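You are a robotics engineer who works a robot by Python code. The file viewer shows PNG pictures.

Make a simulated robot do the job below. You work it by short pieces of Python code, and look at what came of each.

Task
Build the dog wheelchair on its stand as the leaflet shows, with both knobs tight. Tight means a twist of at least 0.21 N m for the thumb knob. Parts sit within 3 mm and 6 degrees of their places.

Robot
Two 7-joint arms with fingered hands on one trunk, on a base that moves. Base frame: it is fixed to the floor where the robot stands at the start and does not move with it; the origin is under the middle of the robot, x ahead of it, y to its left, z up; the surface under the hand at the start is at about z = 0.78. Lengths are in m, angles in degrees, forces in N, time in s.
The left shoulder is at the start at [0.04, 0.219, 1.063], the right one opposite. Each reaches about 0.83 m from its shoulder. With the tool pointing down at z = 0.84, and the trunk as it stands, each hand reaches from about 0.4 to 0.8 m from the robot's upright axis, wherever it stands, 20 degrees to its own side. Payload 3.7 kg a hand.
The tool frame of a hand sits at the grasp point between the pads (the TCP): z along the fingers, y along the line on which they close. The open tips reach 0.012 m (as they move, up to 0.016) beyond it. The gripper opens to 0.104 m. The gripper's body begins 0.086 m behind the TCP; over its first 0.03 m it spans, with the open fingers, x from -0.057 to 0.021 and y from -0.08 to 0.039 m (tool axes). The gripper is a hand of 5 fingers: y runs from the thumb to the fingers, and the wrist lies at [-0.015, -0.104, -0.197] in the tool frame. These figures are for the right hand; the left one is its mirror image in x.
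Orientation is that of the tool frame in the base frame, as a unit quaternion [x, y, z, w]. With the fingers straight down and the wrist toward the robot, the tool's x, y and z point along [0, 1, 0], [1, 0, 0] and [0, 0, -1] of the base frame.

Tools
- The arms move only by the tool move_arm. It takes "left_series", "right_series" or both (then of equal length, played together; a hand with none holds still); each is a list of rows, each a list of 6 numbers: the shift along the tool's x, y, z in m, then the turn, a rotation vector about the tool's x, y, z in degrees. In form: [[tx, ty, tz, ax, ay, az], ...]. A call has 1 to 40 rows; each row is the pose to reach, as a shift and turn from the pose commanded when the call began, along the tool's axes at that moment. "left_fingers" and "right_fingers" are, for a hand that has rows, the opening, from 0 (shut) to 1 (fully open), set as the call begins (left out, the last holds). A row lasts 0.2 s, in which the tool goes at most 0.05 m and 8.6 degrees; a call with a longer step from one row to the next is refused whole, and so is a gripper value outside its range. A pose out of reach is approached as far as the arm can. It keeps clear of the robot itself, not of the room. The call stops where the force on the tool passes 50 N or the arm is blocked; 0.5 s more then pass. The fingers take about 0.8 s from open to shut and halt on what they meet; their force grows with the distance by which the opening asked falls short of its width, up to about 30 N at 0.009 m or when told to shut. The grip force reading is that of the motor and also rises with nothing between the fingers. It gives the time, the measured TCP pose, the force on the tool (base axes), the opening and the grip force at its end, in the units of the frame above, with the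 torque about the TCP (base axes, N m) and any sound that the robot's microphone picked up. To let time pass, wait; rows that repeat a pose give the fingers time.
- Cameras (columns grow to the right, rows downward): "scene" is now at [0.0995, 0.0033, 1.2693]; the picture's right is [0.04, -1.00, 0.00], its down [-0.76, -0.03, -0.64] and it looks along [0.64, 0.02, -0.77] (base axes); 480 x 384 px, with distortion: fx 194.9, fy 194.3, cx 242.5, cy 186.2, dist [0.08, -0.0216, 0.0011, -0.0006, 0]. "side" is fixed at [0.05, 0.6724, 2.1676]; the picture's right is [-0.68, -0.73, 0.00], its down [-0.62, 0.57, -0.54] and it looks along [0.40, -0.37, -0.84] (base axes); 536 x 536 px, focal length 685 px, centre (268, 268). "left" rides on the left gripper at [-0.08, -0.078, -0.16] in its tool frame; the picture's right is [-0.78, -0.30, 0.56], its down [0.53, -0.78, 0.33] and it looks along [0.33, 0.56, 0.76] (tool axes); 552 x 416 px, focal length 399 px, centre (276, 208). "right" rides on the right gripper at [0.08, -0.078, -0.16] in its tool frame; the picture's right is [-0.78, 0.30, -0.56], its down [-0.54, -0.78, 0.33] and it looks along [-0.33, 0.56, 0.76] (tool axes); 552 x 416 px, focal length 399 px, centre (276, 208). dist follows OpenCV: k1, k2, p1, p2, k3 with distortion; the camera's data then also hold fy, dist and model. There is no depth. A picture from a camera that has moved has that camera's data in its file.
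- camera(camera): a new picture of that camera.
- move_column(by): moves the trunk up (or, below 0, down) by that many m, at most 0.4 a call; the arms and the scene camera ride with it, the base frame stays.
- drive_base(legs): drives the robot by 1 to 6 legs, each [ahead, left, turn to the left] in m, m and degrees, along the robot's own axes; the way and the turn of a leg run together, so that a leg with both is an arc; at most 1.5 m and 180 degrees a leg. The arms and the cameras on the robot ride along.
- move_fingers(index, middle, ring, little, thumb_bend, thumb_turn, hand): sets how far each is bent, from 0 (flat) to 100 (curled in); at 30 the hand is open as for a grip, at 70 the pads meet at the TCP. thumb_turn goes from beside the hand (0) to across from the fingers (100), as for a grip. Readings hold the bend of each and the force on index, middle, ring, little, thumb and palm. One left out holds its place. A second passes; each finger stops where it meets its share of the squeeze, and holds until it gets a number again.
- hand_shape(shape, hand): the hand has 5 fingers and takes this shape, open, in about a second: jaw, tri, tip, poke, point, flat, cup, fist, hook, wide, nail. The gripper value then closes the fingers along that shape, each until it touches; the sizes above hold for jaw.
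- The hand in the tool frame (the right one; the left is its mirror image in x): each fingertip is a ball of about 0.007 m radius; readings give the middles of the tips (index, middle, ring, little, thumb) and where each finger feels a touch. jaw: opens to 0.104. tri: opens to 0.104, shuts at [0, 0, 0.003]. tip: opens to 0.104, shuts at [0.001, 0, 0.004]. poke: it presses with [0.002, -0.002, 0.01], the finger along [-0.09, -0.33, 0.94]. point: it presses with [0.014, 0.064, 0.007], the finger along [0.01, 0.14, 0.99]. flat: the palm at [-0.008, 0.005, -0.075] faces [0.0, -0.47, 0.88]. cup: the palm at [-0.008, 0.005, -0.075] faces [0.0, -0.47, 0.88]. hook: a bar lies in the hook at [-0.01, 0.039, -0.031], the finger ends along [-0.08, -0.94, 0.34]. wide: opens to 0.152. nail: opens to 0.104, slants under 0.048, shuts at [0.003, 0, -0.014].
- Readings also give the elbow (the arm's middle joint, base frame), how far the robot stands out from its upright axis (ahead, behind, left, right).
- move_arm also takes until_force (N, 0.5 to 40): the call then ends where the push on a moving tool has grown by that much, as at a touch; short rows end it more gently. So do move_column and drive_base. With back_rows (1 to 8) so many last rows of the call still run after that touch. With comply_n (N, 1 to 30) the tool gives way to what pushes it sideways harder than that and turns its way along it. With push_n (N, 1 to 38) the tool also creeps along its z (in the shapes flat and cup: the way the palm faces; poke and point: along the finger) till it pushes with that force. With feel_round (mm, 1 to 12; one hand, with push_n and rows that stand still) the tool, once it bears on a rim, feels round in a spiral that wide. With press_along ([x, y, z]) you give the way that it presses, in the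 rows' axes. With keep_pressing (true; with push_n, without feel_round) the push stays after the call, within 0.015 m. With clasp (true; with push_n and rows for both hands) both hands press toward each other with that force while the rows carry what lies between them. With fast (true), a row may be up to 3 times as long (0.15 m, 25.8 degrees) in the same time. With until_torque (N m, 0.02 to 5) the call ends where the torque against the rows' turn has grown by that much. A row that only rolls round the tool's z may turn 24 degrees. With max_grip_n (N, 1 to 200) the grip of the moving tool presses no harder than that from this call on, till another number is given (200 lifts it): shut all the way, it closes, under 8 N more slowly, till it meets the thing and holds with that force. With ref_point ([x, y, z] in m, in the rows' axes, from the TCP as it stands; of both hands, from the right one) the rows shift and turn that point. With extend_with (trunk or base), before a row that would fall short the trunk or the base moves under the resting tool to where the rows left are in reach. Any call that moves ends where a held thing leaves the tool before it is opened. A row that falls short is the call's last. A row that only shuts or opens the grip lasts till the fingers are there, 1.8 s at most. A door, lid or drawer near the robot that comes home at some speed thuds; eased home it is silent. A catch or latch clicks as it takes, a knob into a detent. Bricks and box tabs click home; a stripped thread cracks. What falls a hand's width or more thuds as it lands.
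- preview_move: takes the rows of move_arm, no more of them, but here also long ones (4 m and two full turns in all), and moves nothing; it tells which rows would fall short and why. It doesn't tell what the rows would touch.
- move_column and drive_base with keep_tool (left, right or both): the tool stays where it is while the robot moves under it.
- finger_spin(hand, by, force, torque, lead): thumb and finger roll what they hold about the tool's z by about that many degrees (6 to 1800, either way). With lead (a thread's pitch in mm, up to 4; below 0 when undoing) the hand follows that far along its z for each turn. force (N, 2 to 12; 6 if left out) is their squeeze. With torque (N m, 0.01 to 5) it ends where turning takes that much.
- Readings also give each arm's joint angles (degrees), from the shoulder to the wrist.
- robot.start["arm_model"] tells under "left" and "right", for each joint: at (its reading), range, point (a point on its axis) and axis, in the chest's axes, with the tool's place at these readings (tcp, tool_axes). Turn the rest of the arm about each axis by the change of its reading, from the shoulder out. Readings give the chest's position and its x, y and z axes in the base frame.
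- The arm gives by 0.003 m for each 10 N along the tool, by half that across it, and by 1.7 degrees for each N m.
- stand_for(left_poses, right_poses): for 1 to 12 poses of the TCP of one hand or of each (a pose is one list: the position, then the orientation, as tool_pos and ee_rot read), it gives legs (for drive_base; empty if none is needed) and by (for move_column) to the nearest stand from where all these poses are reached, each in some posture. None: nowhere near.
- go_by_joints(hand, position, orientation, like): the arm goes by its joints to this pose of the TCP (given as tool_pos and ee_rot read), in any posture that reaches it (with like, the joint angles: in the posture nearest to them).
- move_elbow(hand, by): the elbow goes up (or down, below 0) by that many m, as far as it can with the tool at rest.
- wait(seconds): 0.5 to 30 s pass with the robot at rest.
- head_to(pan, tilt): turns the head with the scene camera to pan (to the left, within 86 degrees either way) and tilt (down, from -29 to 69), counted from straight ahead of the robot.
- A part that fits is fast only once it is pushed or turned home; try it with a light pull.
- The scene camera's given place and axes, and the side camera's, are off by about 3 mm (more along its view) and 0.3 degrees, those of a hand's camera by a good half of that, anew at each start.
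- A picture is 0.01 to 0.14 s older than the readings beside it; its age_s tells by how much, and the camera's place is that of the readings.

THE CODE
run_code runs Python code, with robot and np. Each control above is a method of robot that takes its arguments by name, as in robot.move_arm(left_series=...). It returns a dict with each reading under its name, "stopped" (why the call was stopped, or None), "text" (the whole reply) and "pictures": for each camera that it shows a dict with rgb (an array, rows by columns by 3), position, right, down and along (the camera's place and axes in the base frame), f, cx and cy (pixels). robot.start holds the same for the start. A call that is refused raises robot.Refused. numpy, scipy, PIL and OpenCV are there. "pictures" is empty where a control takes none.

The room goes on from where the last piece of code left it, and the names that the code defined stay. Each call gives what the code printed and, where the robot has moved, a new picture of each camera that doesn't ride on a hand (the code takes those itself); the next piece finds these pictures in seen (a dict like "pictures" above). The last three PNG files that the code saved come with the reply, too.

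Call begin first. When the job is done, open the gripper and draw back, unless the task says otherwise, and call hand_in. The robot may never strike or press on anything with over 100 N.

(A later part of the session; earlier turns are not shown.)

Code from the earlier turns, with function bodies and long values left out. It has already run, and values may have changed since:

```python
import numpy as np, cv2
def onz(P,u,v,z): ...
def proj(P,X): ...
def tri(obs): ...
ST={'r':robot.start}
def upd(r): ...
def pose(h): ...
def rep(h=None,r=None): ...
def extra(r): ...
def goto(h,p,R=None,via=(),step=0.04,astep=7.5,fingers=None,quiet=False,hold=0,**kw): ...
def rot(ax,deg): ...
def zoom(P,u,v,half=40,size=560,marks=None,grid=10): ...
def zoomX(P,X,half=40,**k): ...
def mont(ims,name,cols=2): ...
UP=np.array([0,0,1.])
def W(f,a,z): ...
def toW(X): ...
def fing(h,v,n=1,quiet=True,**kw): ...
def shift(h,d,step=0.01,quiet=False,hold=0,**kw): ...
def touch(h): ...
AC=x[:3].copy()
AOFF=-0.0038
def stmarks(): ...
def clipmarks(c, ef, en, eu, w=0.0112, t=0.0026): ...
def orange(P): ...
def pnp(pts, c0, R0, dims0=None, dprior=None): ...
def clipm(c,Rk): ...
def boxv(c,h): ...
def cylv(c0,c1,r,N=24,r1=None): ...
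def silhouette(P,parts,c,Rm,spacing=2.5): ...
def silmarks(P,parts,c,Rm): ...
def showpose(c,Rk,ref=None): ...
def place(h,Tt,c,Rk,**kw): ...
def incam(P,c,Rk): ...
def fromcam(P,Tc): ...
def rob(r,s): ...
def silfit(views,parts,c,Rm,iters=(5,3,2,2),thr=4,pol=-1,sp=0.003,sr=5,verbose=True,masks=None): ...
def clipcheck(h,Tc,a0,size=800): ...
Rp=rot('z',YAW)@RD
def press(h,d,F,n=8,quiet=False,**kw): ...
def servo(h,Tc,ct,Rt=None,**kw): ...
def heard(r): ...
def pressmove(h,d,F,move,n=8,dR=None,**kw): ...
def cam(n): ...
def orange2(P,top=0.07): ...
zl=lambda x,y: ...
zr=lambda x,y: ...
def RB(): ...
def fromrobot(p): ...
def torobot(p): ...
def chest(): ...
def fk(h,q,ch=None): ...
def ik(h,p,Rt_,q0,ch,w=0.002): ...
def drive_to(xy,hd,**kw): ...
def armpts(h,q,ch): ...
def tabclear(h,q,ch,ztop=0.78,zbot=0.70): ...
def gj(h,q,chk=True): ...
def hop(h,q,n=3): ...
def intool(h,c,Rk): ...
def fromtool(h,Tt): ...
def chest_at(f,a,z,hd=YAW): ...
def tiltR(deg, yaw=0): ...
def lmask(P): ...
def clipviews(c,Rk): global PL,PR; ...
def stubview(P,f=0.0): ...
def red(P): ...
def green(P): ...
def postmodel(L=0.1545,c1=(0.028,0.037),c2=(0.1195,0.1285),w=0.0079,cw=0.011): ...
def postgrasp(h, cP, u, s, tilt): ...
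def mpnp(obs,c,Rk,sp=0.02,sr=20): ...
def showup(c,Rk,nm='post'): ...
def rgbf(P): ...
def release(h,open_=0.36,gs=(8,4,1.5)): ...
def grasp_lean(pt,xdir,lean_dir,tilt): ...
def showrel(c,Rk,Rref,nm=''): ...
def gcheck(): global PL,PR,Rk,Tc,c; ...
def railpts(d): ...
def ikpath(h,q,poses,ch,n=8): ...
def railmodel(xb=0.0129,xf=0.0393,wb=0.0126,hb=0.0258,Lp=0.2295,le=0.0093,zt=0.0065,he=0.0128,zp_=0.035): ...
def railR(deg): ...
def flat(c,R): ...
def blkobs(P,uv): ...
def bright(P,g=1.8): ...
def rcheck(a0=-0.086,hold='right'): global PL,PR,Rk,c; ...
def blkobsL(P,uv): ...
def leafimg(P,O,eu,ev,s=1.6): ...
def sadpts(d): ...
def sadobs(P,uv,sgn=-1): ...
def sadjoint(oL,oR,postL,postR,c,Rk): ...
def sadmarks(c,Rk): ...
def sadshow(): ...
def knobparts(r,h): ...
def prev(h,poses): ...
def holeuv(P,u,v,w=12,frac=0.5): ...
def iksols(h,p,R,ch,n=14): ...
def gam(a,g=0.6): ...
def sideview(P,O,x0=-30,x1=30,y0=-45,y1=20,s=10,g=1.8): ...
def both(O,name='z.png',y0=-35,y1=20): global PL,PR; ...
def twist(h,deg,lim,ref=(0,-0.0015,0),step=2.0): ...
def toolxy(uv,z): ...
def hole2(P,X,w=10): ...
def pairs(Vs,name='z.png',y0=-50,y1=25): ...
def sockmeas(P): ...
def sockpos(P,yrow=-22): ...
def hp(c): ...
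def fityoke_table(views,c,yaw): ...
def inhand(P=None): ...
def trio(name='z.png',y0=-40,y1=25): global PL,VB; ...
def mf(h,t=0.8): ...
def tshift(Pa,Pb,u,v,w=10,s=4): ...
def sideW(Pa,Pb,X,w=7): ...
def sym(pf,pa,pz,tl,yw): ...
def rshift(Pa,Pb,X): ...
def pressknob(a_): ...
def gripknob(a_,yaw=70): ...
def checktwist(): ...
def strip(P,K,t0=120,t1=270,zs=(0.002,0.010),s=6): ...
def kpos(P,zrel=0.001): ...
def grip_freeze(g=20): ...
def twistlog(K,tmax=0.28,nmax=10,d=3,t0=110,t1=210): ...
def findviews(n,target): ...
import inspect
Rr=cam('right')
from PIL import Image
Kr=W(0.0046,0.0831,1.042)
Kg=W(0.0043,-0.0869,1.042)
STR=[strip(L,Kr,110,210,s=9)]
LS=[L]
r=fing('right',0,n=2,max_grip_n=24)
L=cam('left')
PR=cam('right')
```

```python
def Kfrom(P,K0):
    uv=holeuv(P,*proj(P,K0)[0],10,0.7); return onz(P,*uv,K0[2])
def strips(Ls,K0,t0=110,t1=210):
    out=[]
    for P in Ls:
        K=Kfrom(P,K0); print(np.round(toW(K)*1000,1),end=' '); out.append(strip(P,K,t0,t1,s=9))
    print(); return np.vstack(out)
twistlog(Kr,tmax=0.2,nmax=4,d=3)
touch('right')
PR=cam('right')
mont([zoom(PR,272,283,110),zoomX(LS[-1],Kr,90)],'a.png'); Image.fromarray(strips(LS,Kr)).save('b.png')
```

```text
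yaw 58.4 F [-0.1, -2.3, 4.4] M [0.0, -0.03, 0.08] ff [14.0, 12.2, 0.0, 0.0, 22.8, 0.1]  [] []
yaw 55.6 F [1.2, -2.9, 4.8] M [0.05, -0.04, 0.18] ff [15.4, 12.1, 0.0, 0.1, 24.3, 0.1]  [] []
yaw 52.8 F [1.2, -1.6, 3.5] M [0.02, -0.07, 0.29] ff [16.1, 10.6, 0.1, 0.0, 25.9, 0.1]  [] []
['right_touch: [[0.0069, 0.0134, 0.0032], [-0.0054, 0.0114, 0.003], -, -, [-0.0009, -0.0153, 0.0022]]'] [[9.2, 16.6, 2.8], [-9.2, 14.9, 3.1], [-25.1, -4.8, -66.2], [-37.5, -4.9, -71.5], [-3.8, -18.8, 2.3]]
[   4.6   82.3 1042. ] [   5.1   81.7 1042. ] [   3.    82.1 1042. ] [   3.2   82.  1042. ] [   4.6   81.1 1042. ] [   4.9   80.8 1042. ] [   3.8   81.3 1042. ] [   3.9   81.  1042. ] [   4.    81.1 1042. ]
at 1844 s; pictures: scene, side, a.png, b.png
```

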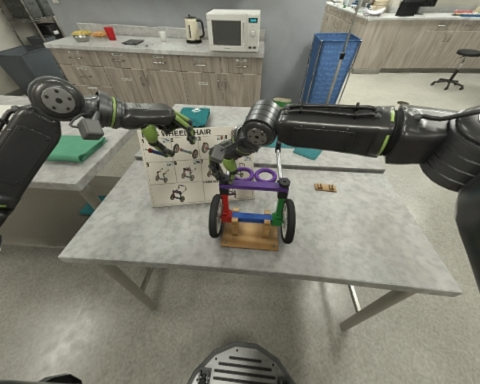

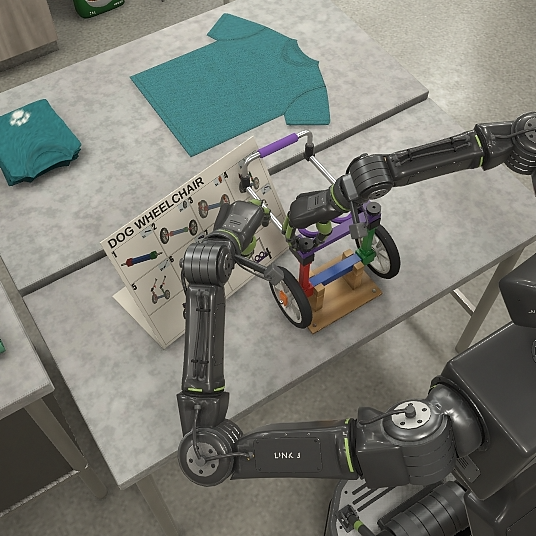

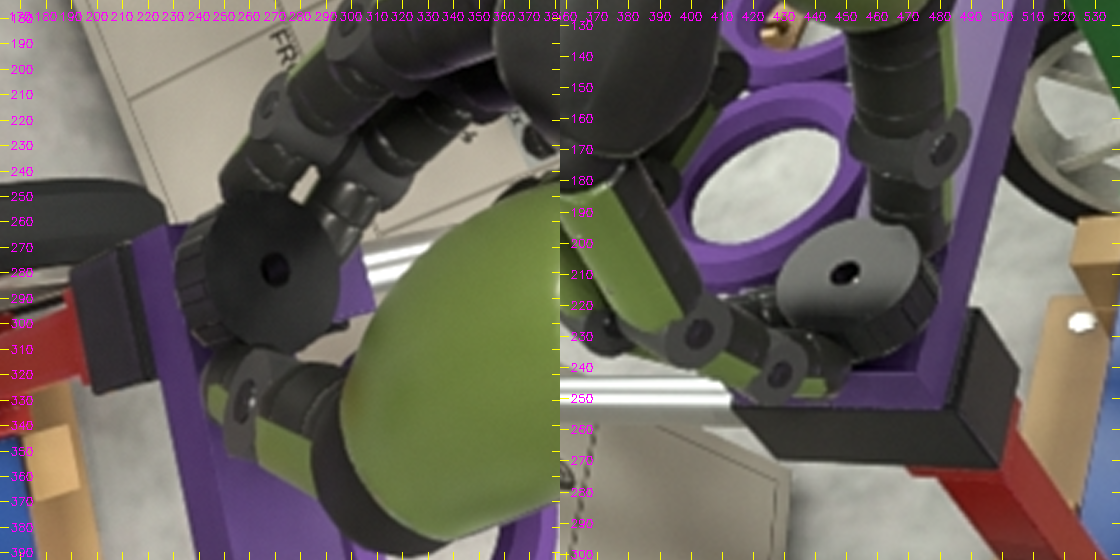

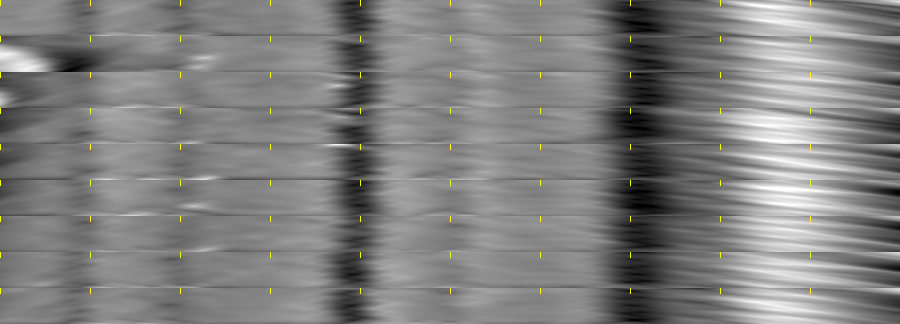

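```python
r=upd(robot.wait(seconds=0.6)); print(r['right_moment'],heard(r))
for i in range(4):
    if ST['r']['right_moment'][2]<0.07: break
    r=twist('right',-2.0,0.5,step=1.0)
LS.append(cam('left'))
release('right',0.42,gs=(15,8,4,1.5))
r=upd(robot.wait(seconds=0.5)); print(r['right_force'],r['right_finger forces'],r['right_finger_gap'],heard(r))
LS.append(cam('left'))
PR=cam('right')
mont([zoom(PR,272,283,110),zoomX(LS[-1],Kr,90)],'a.png'); Image.fromarray(strips([LS[0]]+LS[-3:],Kr)).save('b.png')
```

```text
[0.01, -0.02, 0.31] []
yaw 54.6 F [0.3, -2.6, 4.5] M [-0.01, 0.0, 0.32] ff [17.7, 8.9, 0.1, 0.1, 26.4, 0.1]  [] []
yaw 56.4 F [0.5, -2.8, 4.0] M [0.01, 0.02, 0.19] ff [14.7, 6.7, 0.0, 0.0, 24.1, 0.1]  [] []
yaw 58.4 F [0.1, -2.9, 3.5] M [0.0, 0.0, 0.14] ff [15.3, 8.6, 0.1, 0.1, 24.1, 0.0]  [] []
yaw 60.0 F [0.8, -3.7, 3.5] M [-0.02, 0.03, 0.04] ff [14.2, 7.5, 0.0, 0.1, 23.1, 0.0]  [] []
15 [0.2, -3.1, 4.3] [9.8, 6.5, 0.0, 0.1, 15.3, 0.1] []
8 [1.4, -3.0, 3.7] [5.4, 3.0, 0.0, 0.0, 8.6, 0.0] []
4 [1.0, -1.8, 3.6] [3.1, 1.7, 0.0, 0.1, 5.6, 0.0] []
1.5 [-0.1, -0.6, 3.2] [1.2, 1.1, 0.0, 0.0, 3.5, 0.0] []
open [0.3, 0.8, -0.1] [0.1, 0.1, 0.0, 0.0, 0.1, 0.1] []
[0.2, -0.1, -0.6] [0.0, 0.1, 0.0, 0.0, 0.2, 0.0] 0.0447 []
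[   4.6   82.3 1042. ] [   4.    81.1 1042. ] [   0.7   82.3 1042. ] [   3.7   86.4 1042. ]
at 1855 s; pictures: scene, side, a.png, b.png
```

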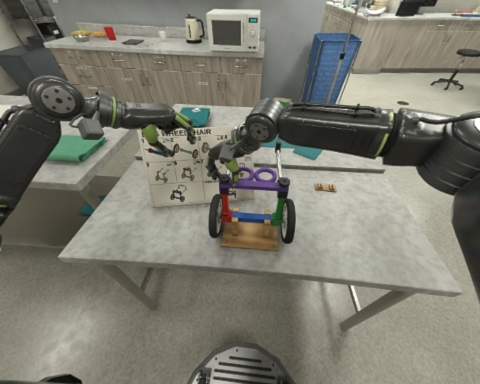

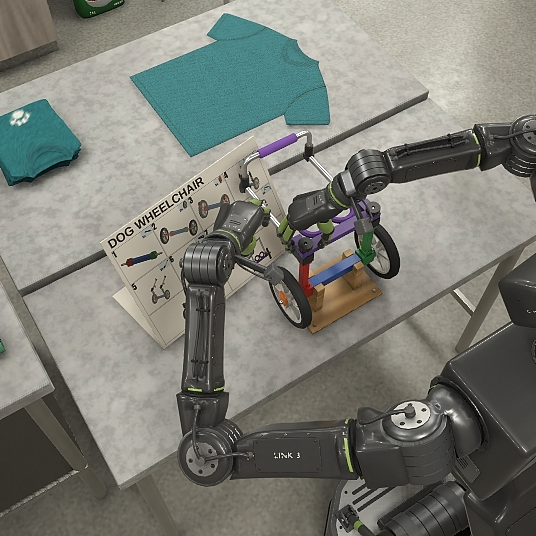

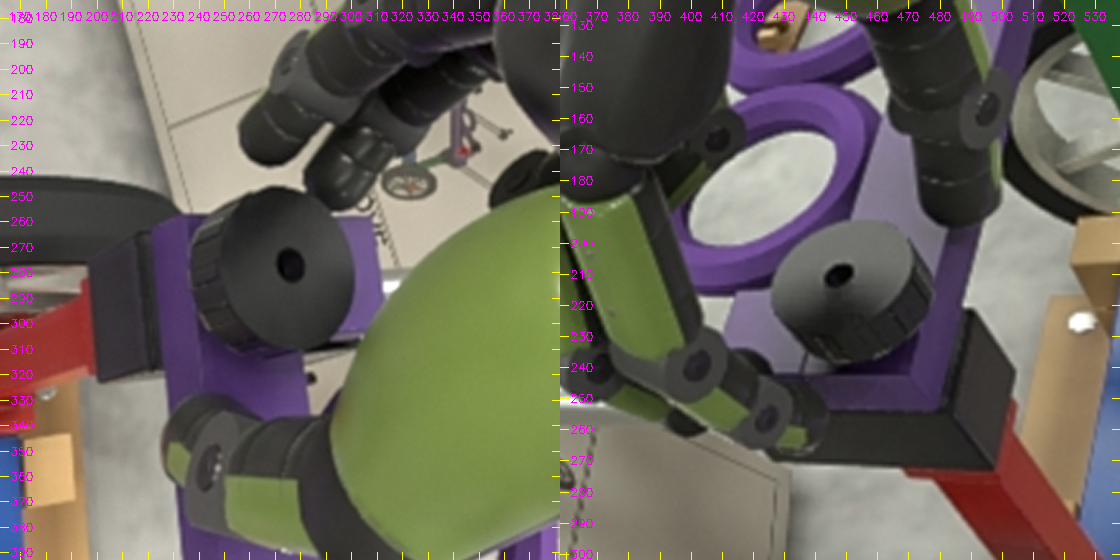

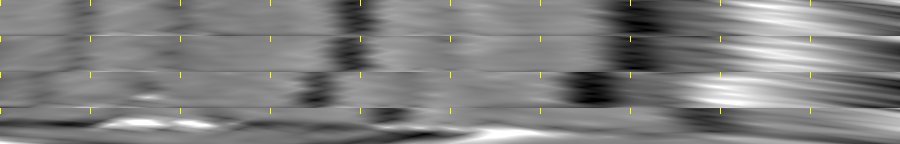

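```python
r=shift('right',UP*0.04,step=0.01,quiet=True); print(heard(r))
r=goto('right',W(0.0,-0.085,1.11),rot('z',60)@Rp,step=0.025,quiet=True); print(heard(r))
L=cam('left'); LS.append(L)
Image.fromarray(strips([LS[0],LS[-3],LS[-1]],Kr)).save('b.png')
mont([zoomX(LS[0],Kr,45),zoomX(L,Kr,45)],'a.png')
```

```text
[]
[]
[   4.6   82.3 1042. ] [   0.7   82.3 1042. ] [   5.1   81.5 1042. ]
at 1858 s; pictures: scene, side, b.png, a.png
```

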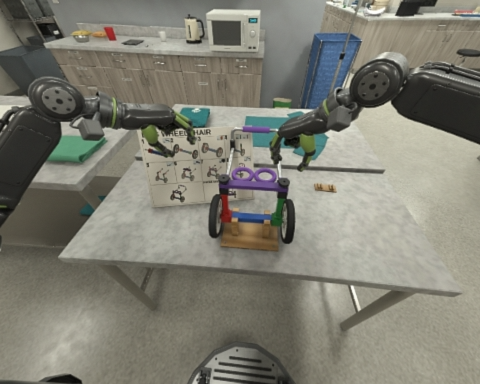

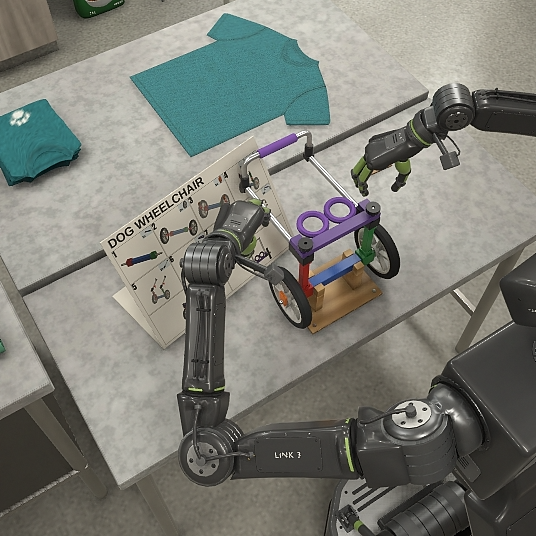

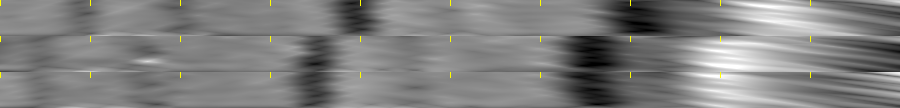

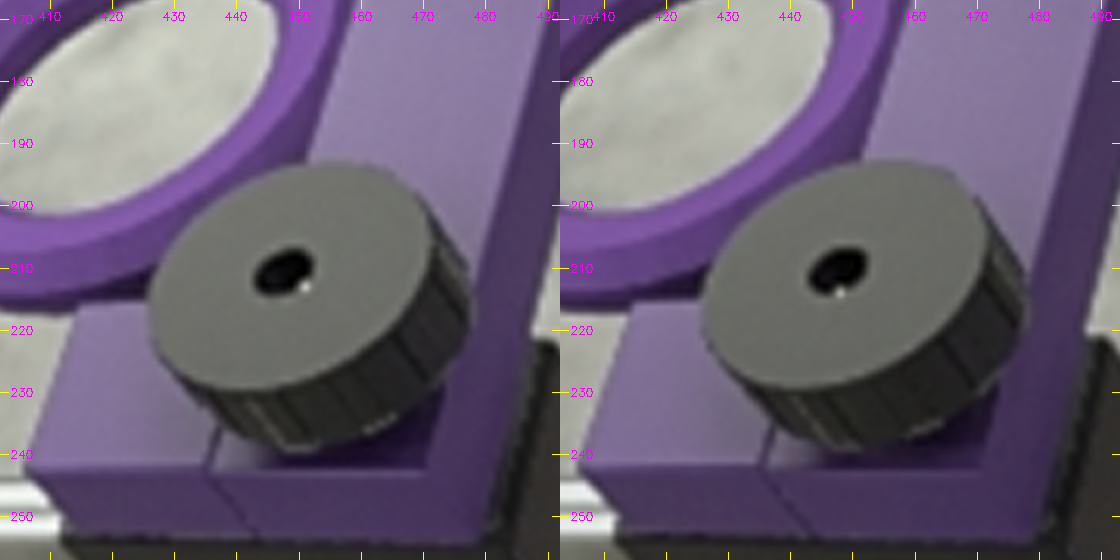

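```python
RG0=Rr
PR=gripknob(-0.087,70)
K,c=kpos(PR); print(toW(K),c*1000); rep('right')
L=cam('left')
mont([zoom(PR,272,283,110),zoomX(L,Kg,50)],'a.png')
```

```text
>> right joints allow a turn about the tool's z of: [210.0, -130.0]
knob [ 0.0046 -0.0852  1.0415]
(np.float64(274.1162790697674), np.float64(285.7674418604651)) [-2.3986 -1.3268 -1.0078]
[ 0.0046 -0.0867  1.0417] [ 0.5214 -0.8616 -0.9999]
right pos [ 0.5431 -0.0855  1.0407] q [0.264, 0.965, 0.001, -0.001] F [-0.1, 0.0, -0.6] M [0.04, 0.03, 0.02] gap 0.0447 grip 0.0 ff [0.1, 0.0, 0.0, 0.0, 0.0, 0.1] J [95.7, 39.6, -91.2, 94.1, 105.6, -56.4, -18.5]
at 1861 s; pictures: scene, side, a.png
```

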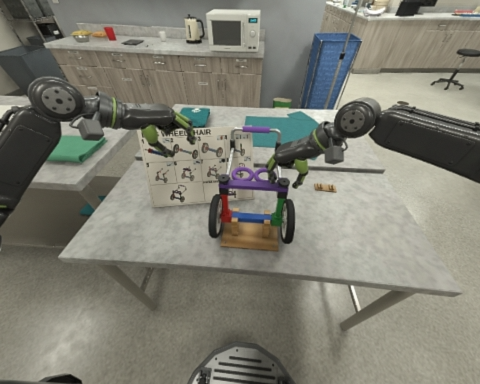

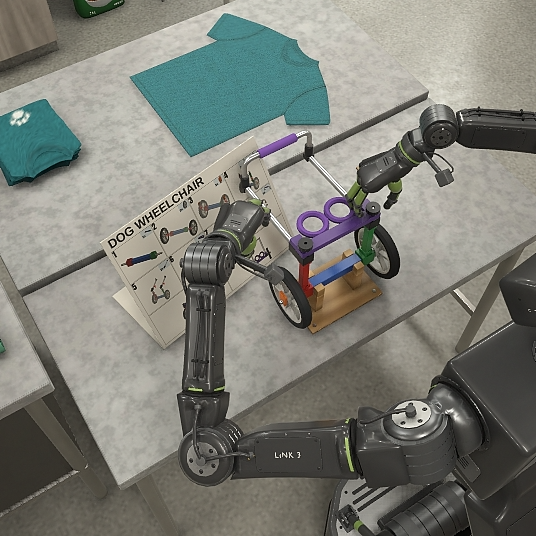

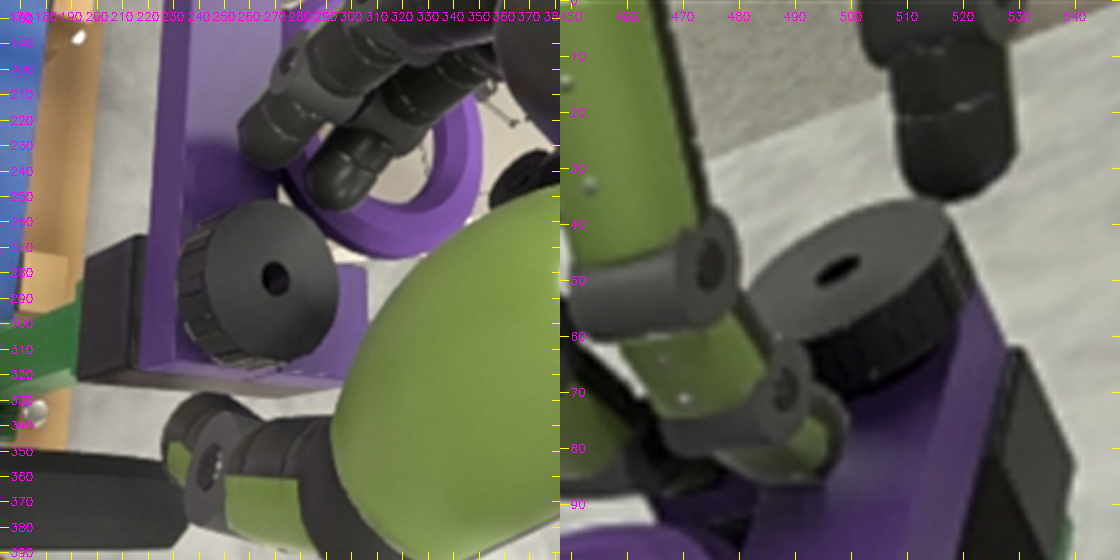

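```python
p,R=pose('right')
r=shift('right',-UP*0.0013+R@np.array([0.0005,0.0003,0]),hold=1,quiet=True); print(toW(pose('right')[0]))
LG=[cam('left')]; RG=[cam('right')]
for g in (8,16,22,24):
    r=fing('right',0,n=3,max_grip_n=g); print(g,r['right_force'],r['right_moment'],r['right_finger forces'],r['right_finger_gap'],r['right_grip_force'],heard(r))
touch('right')
LG.append(cam('left')); RG.append(cam('right'))
mont([zoom(RG[-1],272,283,110),zoomX(LG[-1],Kg,50)],'a.png')
```

```text
[ 0.0046 -0.085   1.0404]
8 [0.9, 0.5, -0.1] [0.0, -0.04, 0.03] [3.4, 4.0, 0.1, 0.0, 6.9, 0.0] 0.02 7.7 []
16 [0.3, 0.3, 0.4] [0.03, -0.03, 0.0] [7.6, 9.0, 0.0, 0.1, 15.1, 0.1] 0.0195 16.2 []
22 [0.2, -0.2, 0.0] [0.03, 0.01, 0.02] [8.0, 9.0, 0.1, 0.0, 15.4, 0.0] 0.0179 15.3 []
24 [1.5, -0.3, 0.4] [0.03, 0.0, 0.04] [10.3, 11.4, 0.0, 0.0, 19.7, 0.0] 0.0187 23.0 []
['right_touch: [[0.0085, 0.0115, 0.004], [-0.0067, 0.0121, 0.004], -, -, [0.0006, -0.0156, 0.0036]]'] [[9.1, 16.6, 3.6], [-8.6, 15.3, 3.9], [-24.7, -4.0, -64.7], [-36.7, -6.2, -69.8], [-0.8, -21.4, 3.3]]
at 1866 s; pictures: scene, side, a.png
```

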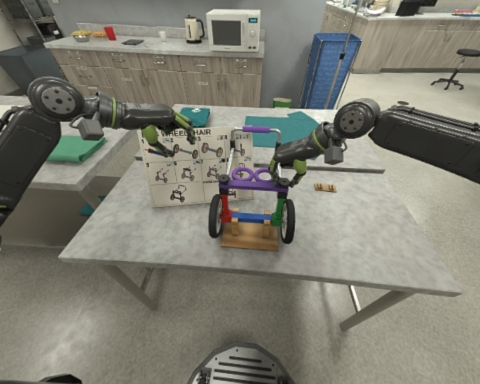

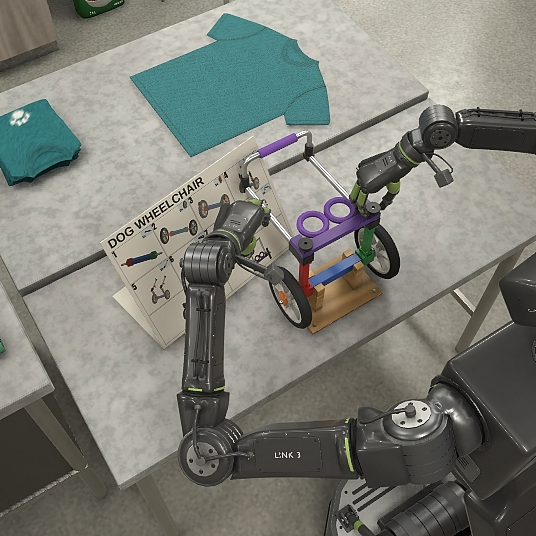

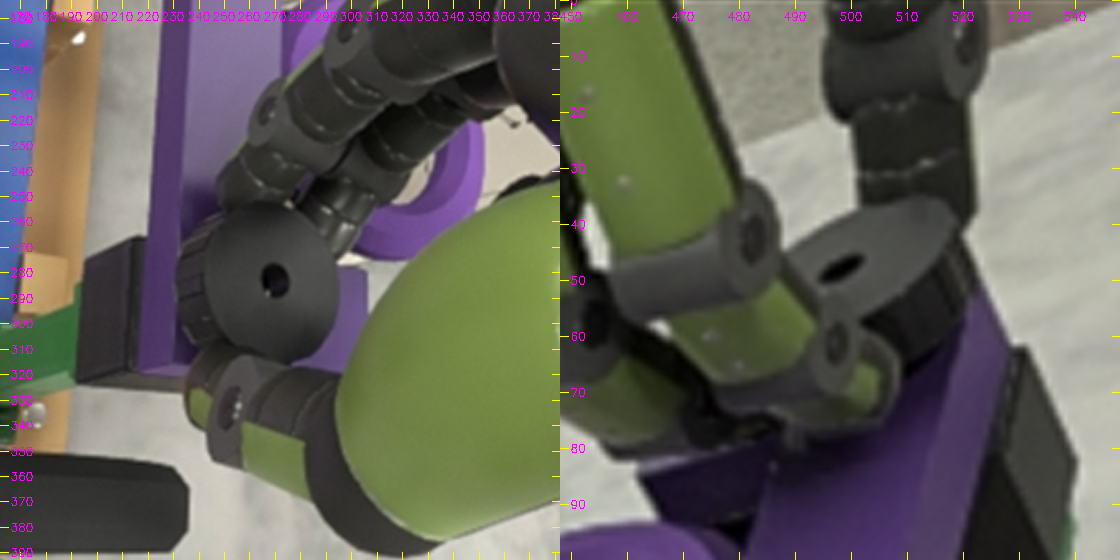

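```python
for i in range(8):
    r=ST['r']
    if r['right_force'][2]<3.0:
        r=press('right',-UP,5,n=3,quiet=True); h=heard(r); print('  press',r['right_force'],h)
    r=twist('right',2,0.15,step=1.0); LG.append(cam('left')); RG.append(cam('right'))
    ff=r['right_finger forces']
    if r['right_moment'][2]>0.235 or min(ff[0],ff[1])<3 or np.hypot(*r['right_force'][:2])>4.0 or heard(r): break
touch('right')
for i in range(2):
    r=upd(robot.wait(seconds=0.5)); print(r['right_moment'],r['right_force'],heard(r))
mont([zoom(RG[-1],272,283,110),zoomX(LG[-1],Kg,50)],'a.png')
Image.fromarray(strips(RG,Kg,130,230)).save('b.png')
```

```text
press [1.3, -0.4, 5.2] []
yaw 67.6 F [-0.3, -2.4, 5.2] M [-0.02, 0.02, 0.05] ff [12.2, 12.6, 0.0, 0.1, 24.0, 0.0]  [] []
yaw 65.8 F [0.1, -1.2, 5.2] M [-0.03, 0.0, 0.03] ff [13.5, 11.7, 0.0, 0.1, 24.7, 0.0]  [] []
yaw 64.1 F [0.3, -1.5, 5.7] M [-0.04, -0.01, 0.07] ff [13.9, 12.5, 0.1, 0.0, 24.4, 0.0]  [] []
yaw 62.1 F [1.4, -0.2, 3.5] M [0.01, 0.0, 0.16] ff [14.7, 14.0, 0.0, 0.0, 22.7, 0.0]  [] []
yaw 60.2 F [-0.6, -0.5, 4.9] M [-0.02, 0.01, 0.12] ff [14.1, 14.2, 0.1, 0.0, 24.0, 0.0]  [] []
yaw 58.3 F [-1.2, 0.6, 4.4] M [-0.01, -0.01, 0.13] ff [14.6, 13.8, 0.1, 0.0, 23.6, 0.0]  [] []
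yaw 56.1 F [0.1, -0.7, 5.6] M [0.06, -0.05, 0.11] ff [12.7, 11.7, 0.1, 0.0, 23.0, 0.1]  [] []
yaw 54.3 F [-0.3, -0.2, 4.9] M [0.04, -0.04, 0.19] ff [14.4, 11.3, 0.0, 0.0, 23.4, 0.0]  [] []
['right_touch: [[0.0081, 0.0098, 0.0028], [-0.0058, 0.0121, 0.0045], -, -, [-0.002, -0.0151, 0.0033]]'] [[10.6, 15.0, 2.7], [-8.8, 16.5, 4.8], [-24.7, -4.0, -64.7], [-36.7, -6.2, -69.8], [-1.5, -20.8, 3.7]]
[0.02, -0.04, 0.18] [0.3, 0.7, 3.5] []
[0.02, 0.0, 0.23] [-0.6, 1.3, 3.7] []
[   4.4  -86.9 1042. ] [   4.1  -86.7 1042. ] [   1.8  -85.4 1042. ] [   3.   -86.4 1042. ] [   3.6  -86.8 1042. ] [   3.3  -87.1 1042. ] [   4.1  -87.  1042. ] [   3.2  -85.9 1042. ] [   4.1  -86.1 1042. ] [   4.9  -85.4 1042. ]
at 1878 s; pictures: scene, side, a.png, b.png
```

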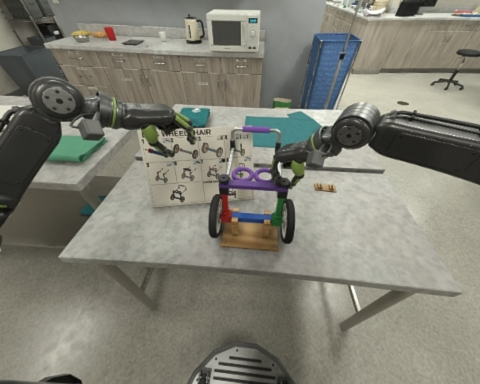

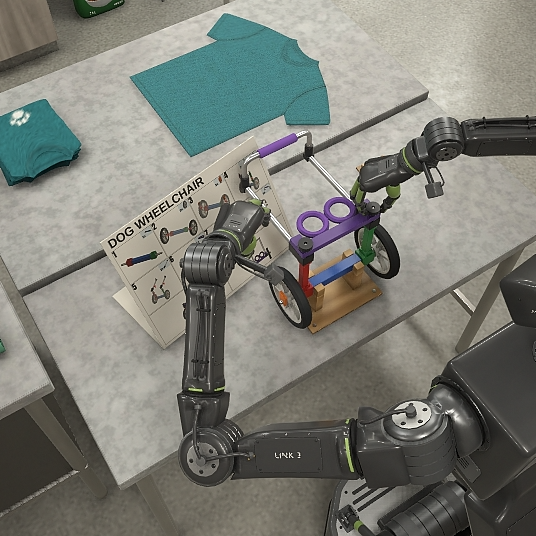

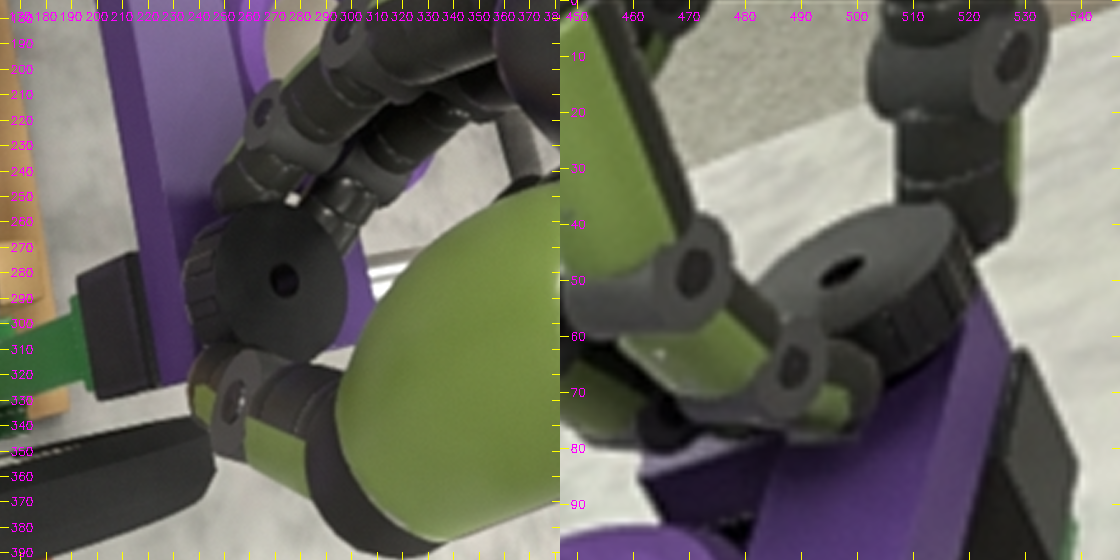

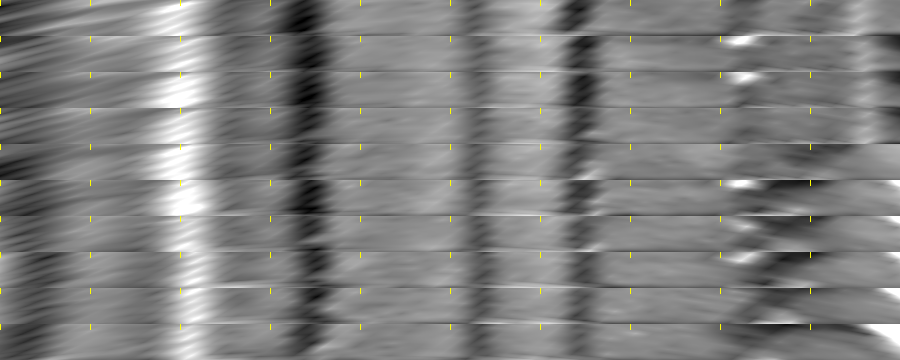

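```python
n0=len(RG)
for i in range(5):
    r=ST['r']
    if r['right_force'][2]<3.0:
        r=press('right',-UP,5,n=3,quiet=True); h=heard(r); print('  press',r['right_force'],h)
    r=twist('right',1.2,0.15,step=0.6); LG.append(cam('left')); RG.append(cam('right'))
    ff=r['right_finger forces']
    if r['right_moment'][2]>0.245 or min(ff[0],ff[1])<3 or np.hypot(*r['right_force'][:2])>4.0 or heard(r): break
touch('right')
for i in range(2):
    r=upd(robot.wait(seconds=0.5)); print(r['right_moment'],r['right_force'],heard(r))
RG.append(cam('right'))
Image.fromarray(strips([RG[0]]+RG[n0-1:],Kg,130,230)).save('b.png')
```

```text
yaw 53.1 F [-0.6, -0.2, 5.3] M [-0.01, -0.05, 0.2] ff [14.4, 12.2, 0.0, 0.0, 24.6, 0.1]  [] []
yaw 51.9 F [-1.4, -1.1, 5.3] M [0.02, -0.02, 0.24] ff [14.3, 12.1, 0.0, 0.1, 24.8, 0.0]  [] []
yaw 50.7 F [-0.5, -1.0, 3.1] M [0.03, 0.01, 0.29] ff [14.3, 12.3, 0.0, 0.0, 24.7, 0.0]  [] []
['right_touch: [[0.0065, 0.011, 0.0038], [-0.0076, 0.0123, 0.0043], -, -, [-0.0002, -0.016, 0.0027]]'] [[10.5, 13.9, 2.3], [-8.2, 15.5, 4.1], [-24.7, -4.0, -64.7], [-36.7, -6.2, -69.8], [-0.1, -20.3, 2.7]]
[0.07, -0.03, 0.29] [-0.3, -1.0, 3.9] []
[0.0, -0.05, 0.32] [-0.3, -0.4, 3.1] []
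[   4.4  -86.9 1042. ] [   4.9  -85.4 1042. ] [   4.5  -85.8 1042. ] [   5.4  -85.6 1042. ] [   4.   -86.9 1042. ] [   3.8  -86.8 1042. ]
at 1882 s; pictures: scene, side, b.png
```

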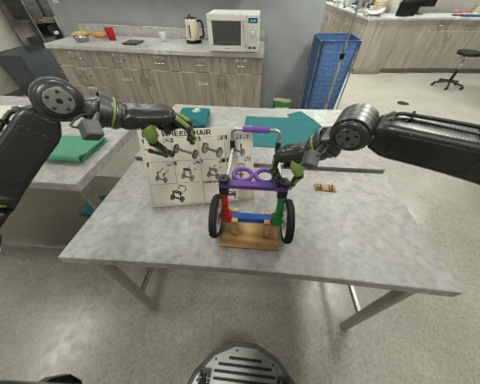

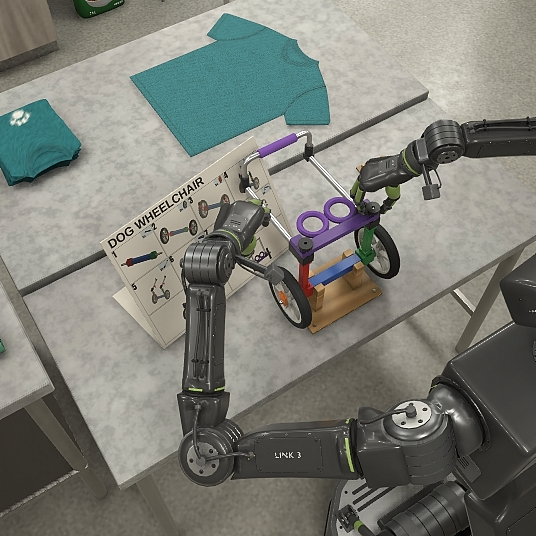

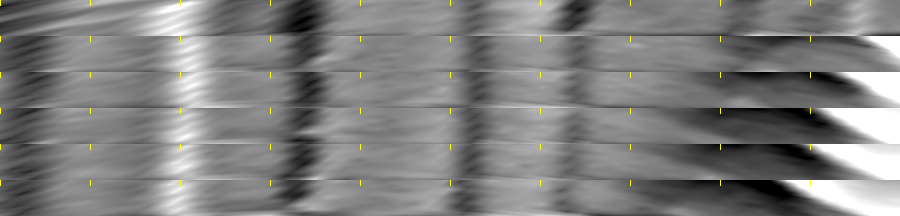

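```python
for i in range(6):
    if ST['r']['right_moment'][2]<0.07: break
    r=twist('right',-2.0,0.5,step=1.0)
RG.append(cam('right'))
release('right',0.42,gs=(15,8,4,1.5))
r=upd(robot.wait(seconds=0.5)); print(r['right_force'],r['right_finger forces'],r['right_finger_gap'],heard(r))
RG.append(cam('right'))
r=shift('right',UP*0.04,step=0.01,quiet=True); print(heard(r))
Image.fromarray(strips([RG[0]]+RG[-3:],Kg,130,230)).save('b.png')
```

```text
yaw 52.4 F [0.2, -1.1, 4.2] M [0.01, -0.03, 0.23] ff [14.5, 11.7, 0.1, 0.0, 23.6, 0.1]  [] []
yaw 54.5 F [0.2, -0.8, 3.7] M [0.03, -0.03, 0.2] ff [14.4, 11.8, 0.0, 0.1, 23.8, 0.0]  [] []
yaw 56.1 F [-0.1, 0.2, 4.4] M [0.03, -0.05, 0.04] ff [13.7, 11.6, 0.0, 0.0, 24.0, 0.0]  [] []
15 [-0.1, -1.1, 4.0] [9.6, 10.2, 0.0, 0.0, 16.9, 0.1] []
8 [0.0, 0.5, 3.1] [5.3, 6.9, 0.0, 0.0, 9.2, 0.0] []
4 [-0.3, 0.0, 4.1] [2.9, 4.6, 0.1, 0.1, 5.7, 0.0] []
1.5 [-0.3, 0.5, 2.6] [1.3, 3.5, 0.1, 0.0, 3.2, 0.1] []
open [0.8, 0.2, 2.2] [1.5, 0.1, 0.0, 0.0, 0.0, 0.0] []
[0.4, 1.0, 1.7] [2.2, 0.0, 0.0, 0.0, 0.0, 0.0] 0.0433 []
[]
[   4.4  -86.9 1042. ] [   3.8  -86.8 1042. ] [   3.1  -86.7 1042. ] [   4.   -86.6 1042. ]
at 1893 s; pictures: scene, side, b.png
```

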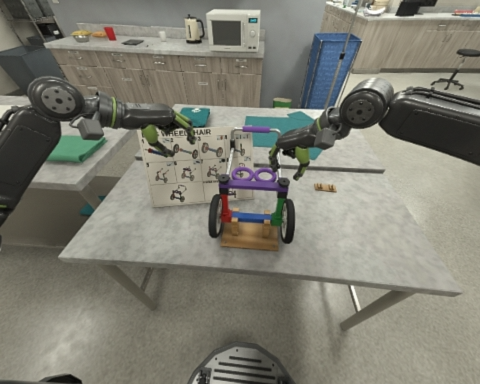

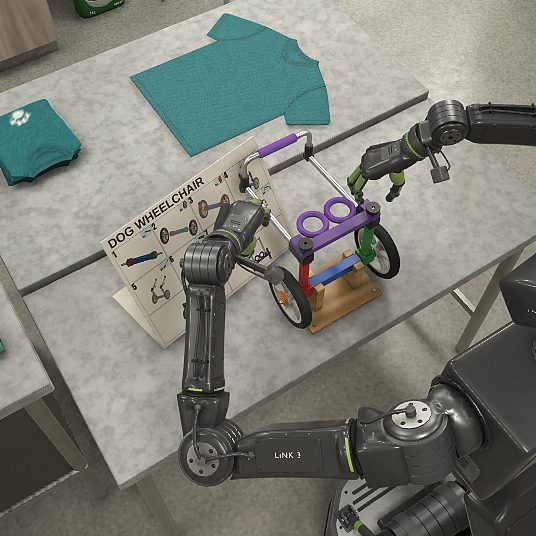

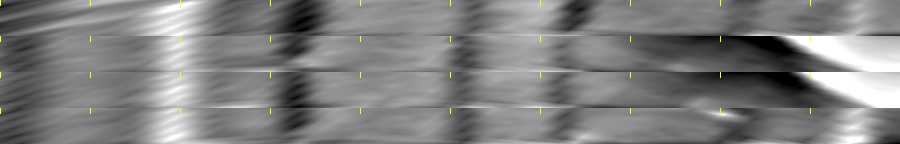

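```python
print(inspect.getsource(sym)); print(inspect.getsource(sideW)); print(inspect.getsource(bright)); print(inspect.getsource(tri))
r=goto('right',W(0.02,-0.19,1.13),tiltR(22,52),step=0.025,quiet=True); print(heard(r))
L=cam('left'); Rr=cam('right')
Image.fromarray(np.hstack([L['rgb'],Rr['rgb']])).resize((1656,624)).save('a.png')
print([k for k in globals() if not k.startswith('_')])
```

```text
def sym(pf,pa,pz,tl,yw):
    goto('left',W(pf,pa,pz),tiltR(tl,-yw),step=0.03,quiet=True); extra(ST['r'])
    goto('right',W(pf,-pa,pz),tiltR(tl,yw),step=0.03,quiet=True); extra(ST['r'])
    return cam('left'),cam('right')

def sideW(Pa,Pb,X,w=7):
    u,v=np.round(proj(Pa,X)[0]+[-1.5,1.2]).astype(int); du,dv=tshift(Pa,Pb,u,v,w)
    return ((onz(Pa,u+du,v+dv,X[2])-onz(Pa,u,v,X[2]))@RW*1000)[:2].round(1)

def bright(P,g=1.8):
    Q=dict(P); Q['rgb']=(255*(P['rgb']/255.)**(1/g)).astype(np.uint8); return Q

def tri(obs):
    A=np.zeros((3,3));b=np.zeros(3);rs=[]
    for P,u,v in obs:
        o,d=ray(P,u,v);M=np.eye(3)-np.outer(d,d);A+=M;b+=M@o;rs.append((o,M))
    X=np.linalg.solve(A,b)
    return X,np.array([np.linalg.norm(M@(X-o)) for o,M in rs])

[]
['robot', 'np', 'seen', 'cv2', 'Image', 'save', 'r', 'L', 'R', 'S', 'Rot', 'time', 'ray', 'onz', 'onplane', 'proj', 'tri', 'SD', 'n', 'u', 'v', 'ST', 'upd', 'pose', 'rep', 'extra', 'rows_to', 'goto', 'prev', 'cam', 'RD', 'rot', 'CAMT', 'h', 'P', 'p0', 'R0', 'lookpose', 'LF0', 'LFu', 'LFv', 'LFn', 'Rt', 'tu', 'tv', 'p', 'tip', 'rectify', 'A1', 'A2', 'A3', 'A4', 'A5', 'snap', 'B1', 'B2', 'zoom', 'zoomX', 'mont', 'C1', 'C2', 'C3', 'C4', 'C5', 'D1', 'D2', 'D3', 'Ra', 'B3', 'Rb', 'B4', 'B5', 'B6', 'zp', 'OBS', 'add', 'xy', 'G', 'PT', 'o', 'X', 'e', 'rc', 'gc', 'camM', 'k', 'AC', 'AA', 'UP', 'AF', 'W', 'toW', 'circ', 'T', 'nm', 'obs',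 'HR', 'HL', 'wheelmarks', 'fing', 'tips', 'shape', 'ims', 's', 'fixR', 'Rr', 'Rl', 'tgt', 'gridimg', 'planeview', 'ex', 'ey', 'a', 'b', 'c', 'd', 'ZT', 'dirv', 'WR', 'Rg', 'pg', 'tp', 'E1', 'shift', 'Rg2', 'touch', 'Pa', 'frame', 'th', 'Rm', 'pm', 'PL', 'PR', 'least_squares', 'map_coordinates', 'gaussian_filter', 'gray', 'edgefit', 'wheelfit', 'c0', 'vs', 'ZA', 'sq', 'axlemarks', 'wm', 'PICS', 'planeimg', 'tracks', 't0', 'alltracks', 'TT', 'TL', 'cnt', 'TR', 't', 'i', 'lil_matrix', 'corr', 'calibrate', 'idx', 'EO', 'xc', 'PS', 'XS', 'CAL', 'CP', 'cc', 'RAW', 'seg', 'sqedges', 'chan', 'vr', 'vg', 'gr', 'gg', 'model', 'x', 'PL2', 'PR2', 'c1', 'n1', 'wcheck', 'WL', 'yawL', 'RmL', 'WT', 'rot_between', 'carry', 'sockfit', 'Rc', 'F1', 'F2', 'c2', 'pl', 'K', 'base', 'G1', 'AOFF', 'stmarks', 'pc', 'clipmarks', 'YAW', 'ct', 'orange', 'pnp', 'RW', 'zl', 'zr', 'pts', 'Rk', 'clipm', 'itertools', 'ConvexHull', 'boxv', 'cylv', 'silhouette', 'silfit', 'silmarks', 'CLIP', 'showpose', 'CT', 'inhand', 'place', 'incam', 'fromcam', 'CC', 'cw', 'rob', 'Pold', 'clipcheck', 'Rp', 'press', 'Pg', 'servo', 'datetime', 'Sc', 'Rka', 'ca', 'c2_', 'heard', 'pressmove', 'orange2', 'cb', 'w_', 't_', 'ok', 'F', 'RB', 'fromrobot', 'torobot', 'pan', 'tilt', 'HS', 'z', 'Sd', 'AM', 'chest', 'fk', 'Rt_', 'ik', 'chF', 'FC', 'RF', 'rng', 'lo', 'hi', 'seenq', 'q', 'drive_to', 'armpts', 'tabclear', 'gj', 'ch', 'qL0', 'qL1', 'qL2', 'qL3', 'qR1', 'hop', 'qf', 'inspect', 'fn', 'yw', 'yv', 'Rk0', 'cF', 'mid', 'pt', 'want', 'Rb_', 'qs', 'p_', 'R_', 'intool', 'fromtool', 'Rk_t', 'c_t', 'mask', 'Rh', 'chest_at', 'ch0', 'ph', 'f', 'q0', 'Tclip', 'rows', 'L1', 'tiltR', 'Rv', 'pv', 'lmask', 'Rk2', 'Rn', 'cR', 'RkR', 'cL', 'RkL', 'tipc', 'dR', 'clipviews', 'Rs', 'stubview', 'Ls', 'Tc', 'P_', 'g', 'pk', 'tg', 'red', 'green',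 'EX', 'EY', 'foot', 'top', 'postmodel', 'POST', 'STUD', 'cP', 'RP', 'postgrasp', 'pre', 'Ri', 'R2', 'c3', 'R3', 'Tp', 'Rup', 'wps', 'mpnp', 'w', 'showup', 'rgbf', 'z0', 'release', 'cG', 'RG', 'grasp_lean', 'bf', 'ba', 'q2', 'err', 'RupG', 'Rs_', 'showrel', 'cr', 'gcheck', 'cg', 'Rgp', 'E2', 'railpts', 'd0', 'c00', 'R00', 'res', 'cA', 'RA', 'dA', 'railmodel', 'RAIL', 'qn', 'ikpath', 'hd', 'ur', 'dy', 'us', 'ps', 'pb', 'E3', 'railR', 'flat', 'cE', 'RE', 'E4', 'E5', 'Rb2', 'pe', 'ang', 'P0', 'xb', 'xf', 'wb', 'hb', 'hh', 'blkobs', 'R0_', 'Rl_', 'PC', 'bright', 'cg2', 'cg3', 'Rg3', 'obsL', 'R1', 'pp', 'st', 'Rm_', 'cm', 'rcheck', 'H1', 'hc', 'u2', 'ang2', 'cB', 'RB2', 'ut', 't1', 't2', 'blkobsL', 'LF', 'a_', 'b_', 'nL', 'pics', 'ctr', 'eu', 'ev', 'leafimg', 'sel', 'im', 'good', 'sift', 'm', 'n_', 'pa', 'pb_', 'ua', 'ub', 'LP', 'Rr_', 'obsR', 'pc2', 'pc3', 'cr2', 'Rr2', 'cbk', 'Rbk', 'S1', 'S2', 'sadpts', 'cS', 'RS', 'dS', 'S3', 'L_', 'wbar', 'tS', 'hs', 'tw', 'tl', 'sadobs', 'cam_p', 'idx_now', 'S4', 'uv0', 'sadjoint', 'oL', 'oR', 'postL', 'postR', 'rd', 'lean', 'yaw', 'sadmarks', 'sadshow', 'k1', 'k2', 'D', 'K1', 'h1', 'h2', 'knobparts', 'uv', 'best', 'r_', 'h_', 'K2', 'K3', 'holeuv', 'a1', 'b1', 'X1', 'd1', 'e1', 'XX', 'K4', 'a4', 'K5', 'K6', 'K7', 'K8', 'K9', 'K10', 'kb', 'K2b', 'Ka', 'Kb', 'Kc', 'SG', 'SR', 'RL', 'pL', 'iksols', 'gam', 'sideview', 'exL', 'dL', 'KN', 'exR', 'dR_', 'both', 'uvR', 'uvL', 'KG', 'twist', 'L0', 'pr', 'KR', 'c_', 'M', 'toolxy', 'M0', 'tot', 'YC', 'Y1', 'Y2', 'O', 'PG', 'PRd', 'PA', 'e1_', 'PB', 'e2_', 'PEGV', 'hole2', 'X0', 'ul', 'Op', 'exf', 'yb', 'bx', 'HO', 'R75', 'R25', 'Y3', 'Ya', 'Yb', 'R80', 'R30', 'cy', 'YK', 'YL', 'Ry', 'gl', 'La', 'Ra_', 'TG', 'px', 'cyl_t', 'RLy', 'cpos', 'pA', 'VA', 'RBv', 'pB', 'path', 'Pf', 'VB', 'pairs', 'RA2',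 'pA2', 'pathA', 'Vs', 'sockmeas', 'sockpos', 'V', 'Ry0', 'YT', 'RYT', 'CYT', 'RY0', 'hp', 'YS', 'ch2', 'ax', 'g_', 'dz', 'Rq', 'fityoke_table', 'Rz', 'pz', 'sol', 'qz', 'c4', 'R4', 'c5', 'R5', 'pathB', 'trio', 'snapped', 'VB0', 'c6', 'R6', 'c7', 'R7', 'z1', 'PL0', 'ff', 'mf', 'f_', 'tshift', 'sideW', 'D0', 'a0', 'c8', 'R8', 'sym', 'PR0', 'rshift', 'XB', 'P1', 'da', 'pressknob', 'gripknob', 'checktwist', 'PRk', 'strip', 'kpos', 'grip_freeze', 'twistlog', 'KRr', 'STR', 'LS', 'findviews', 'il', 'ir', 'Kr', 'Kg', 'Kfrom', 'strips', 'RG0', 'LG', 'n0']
at 1894 s; pictures: scene, side, a.png
```

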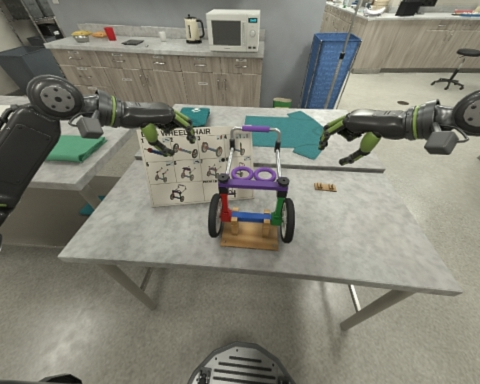

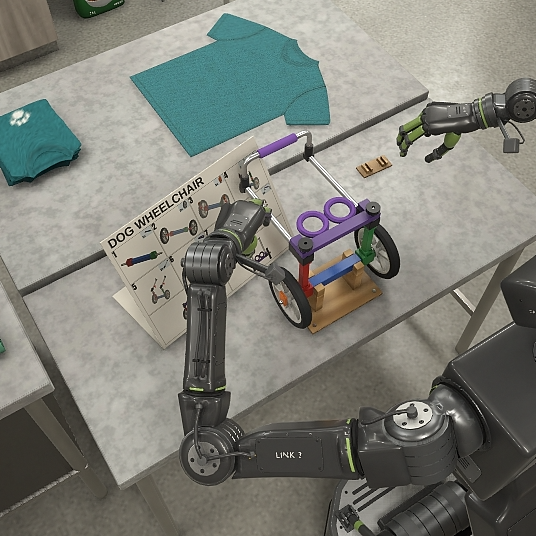

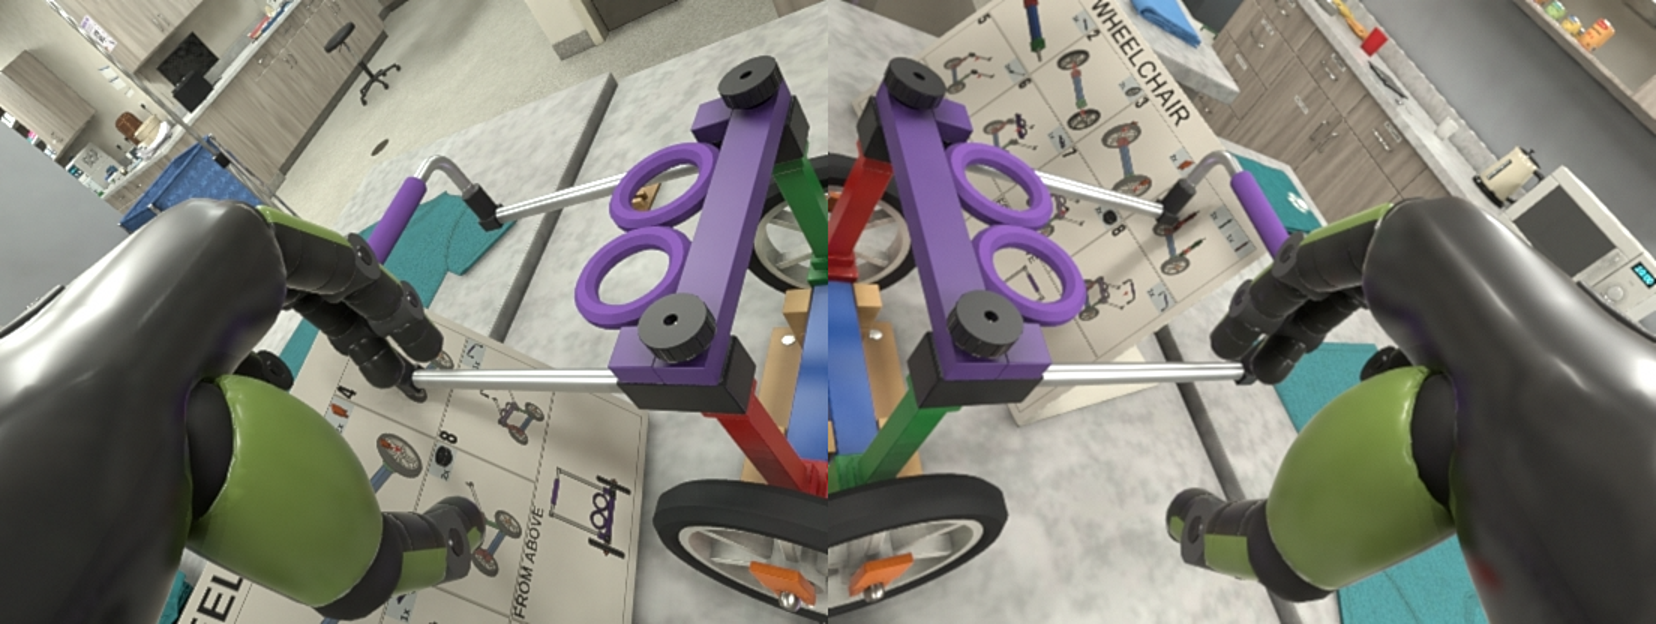

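```python
for K0 in (Kr,Kg):
    a=holeuv(L,*proj(L,K0)[0],7,0.6); b=holeuv(Rr,*proj(Rr,K0)[0],7,0.6)
    X,e=tri([(L,*a),(Rr,*b)]); print(toW(X)*1000,e*1000)
print(AC,AOFF)
```

```text
[   4.4171   84.2753 1041.5724] [0.2022 0.2022]
[   4.2956  -85.9453 1041.5523] [0.0623 0.0623]
[0.553  0.0001 0.8829] -0.0038
at 1894 s; pictures: none, as the robot has not moved
```

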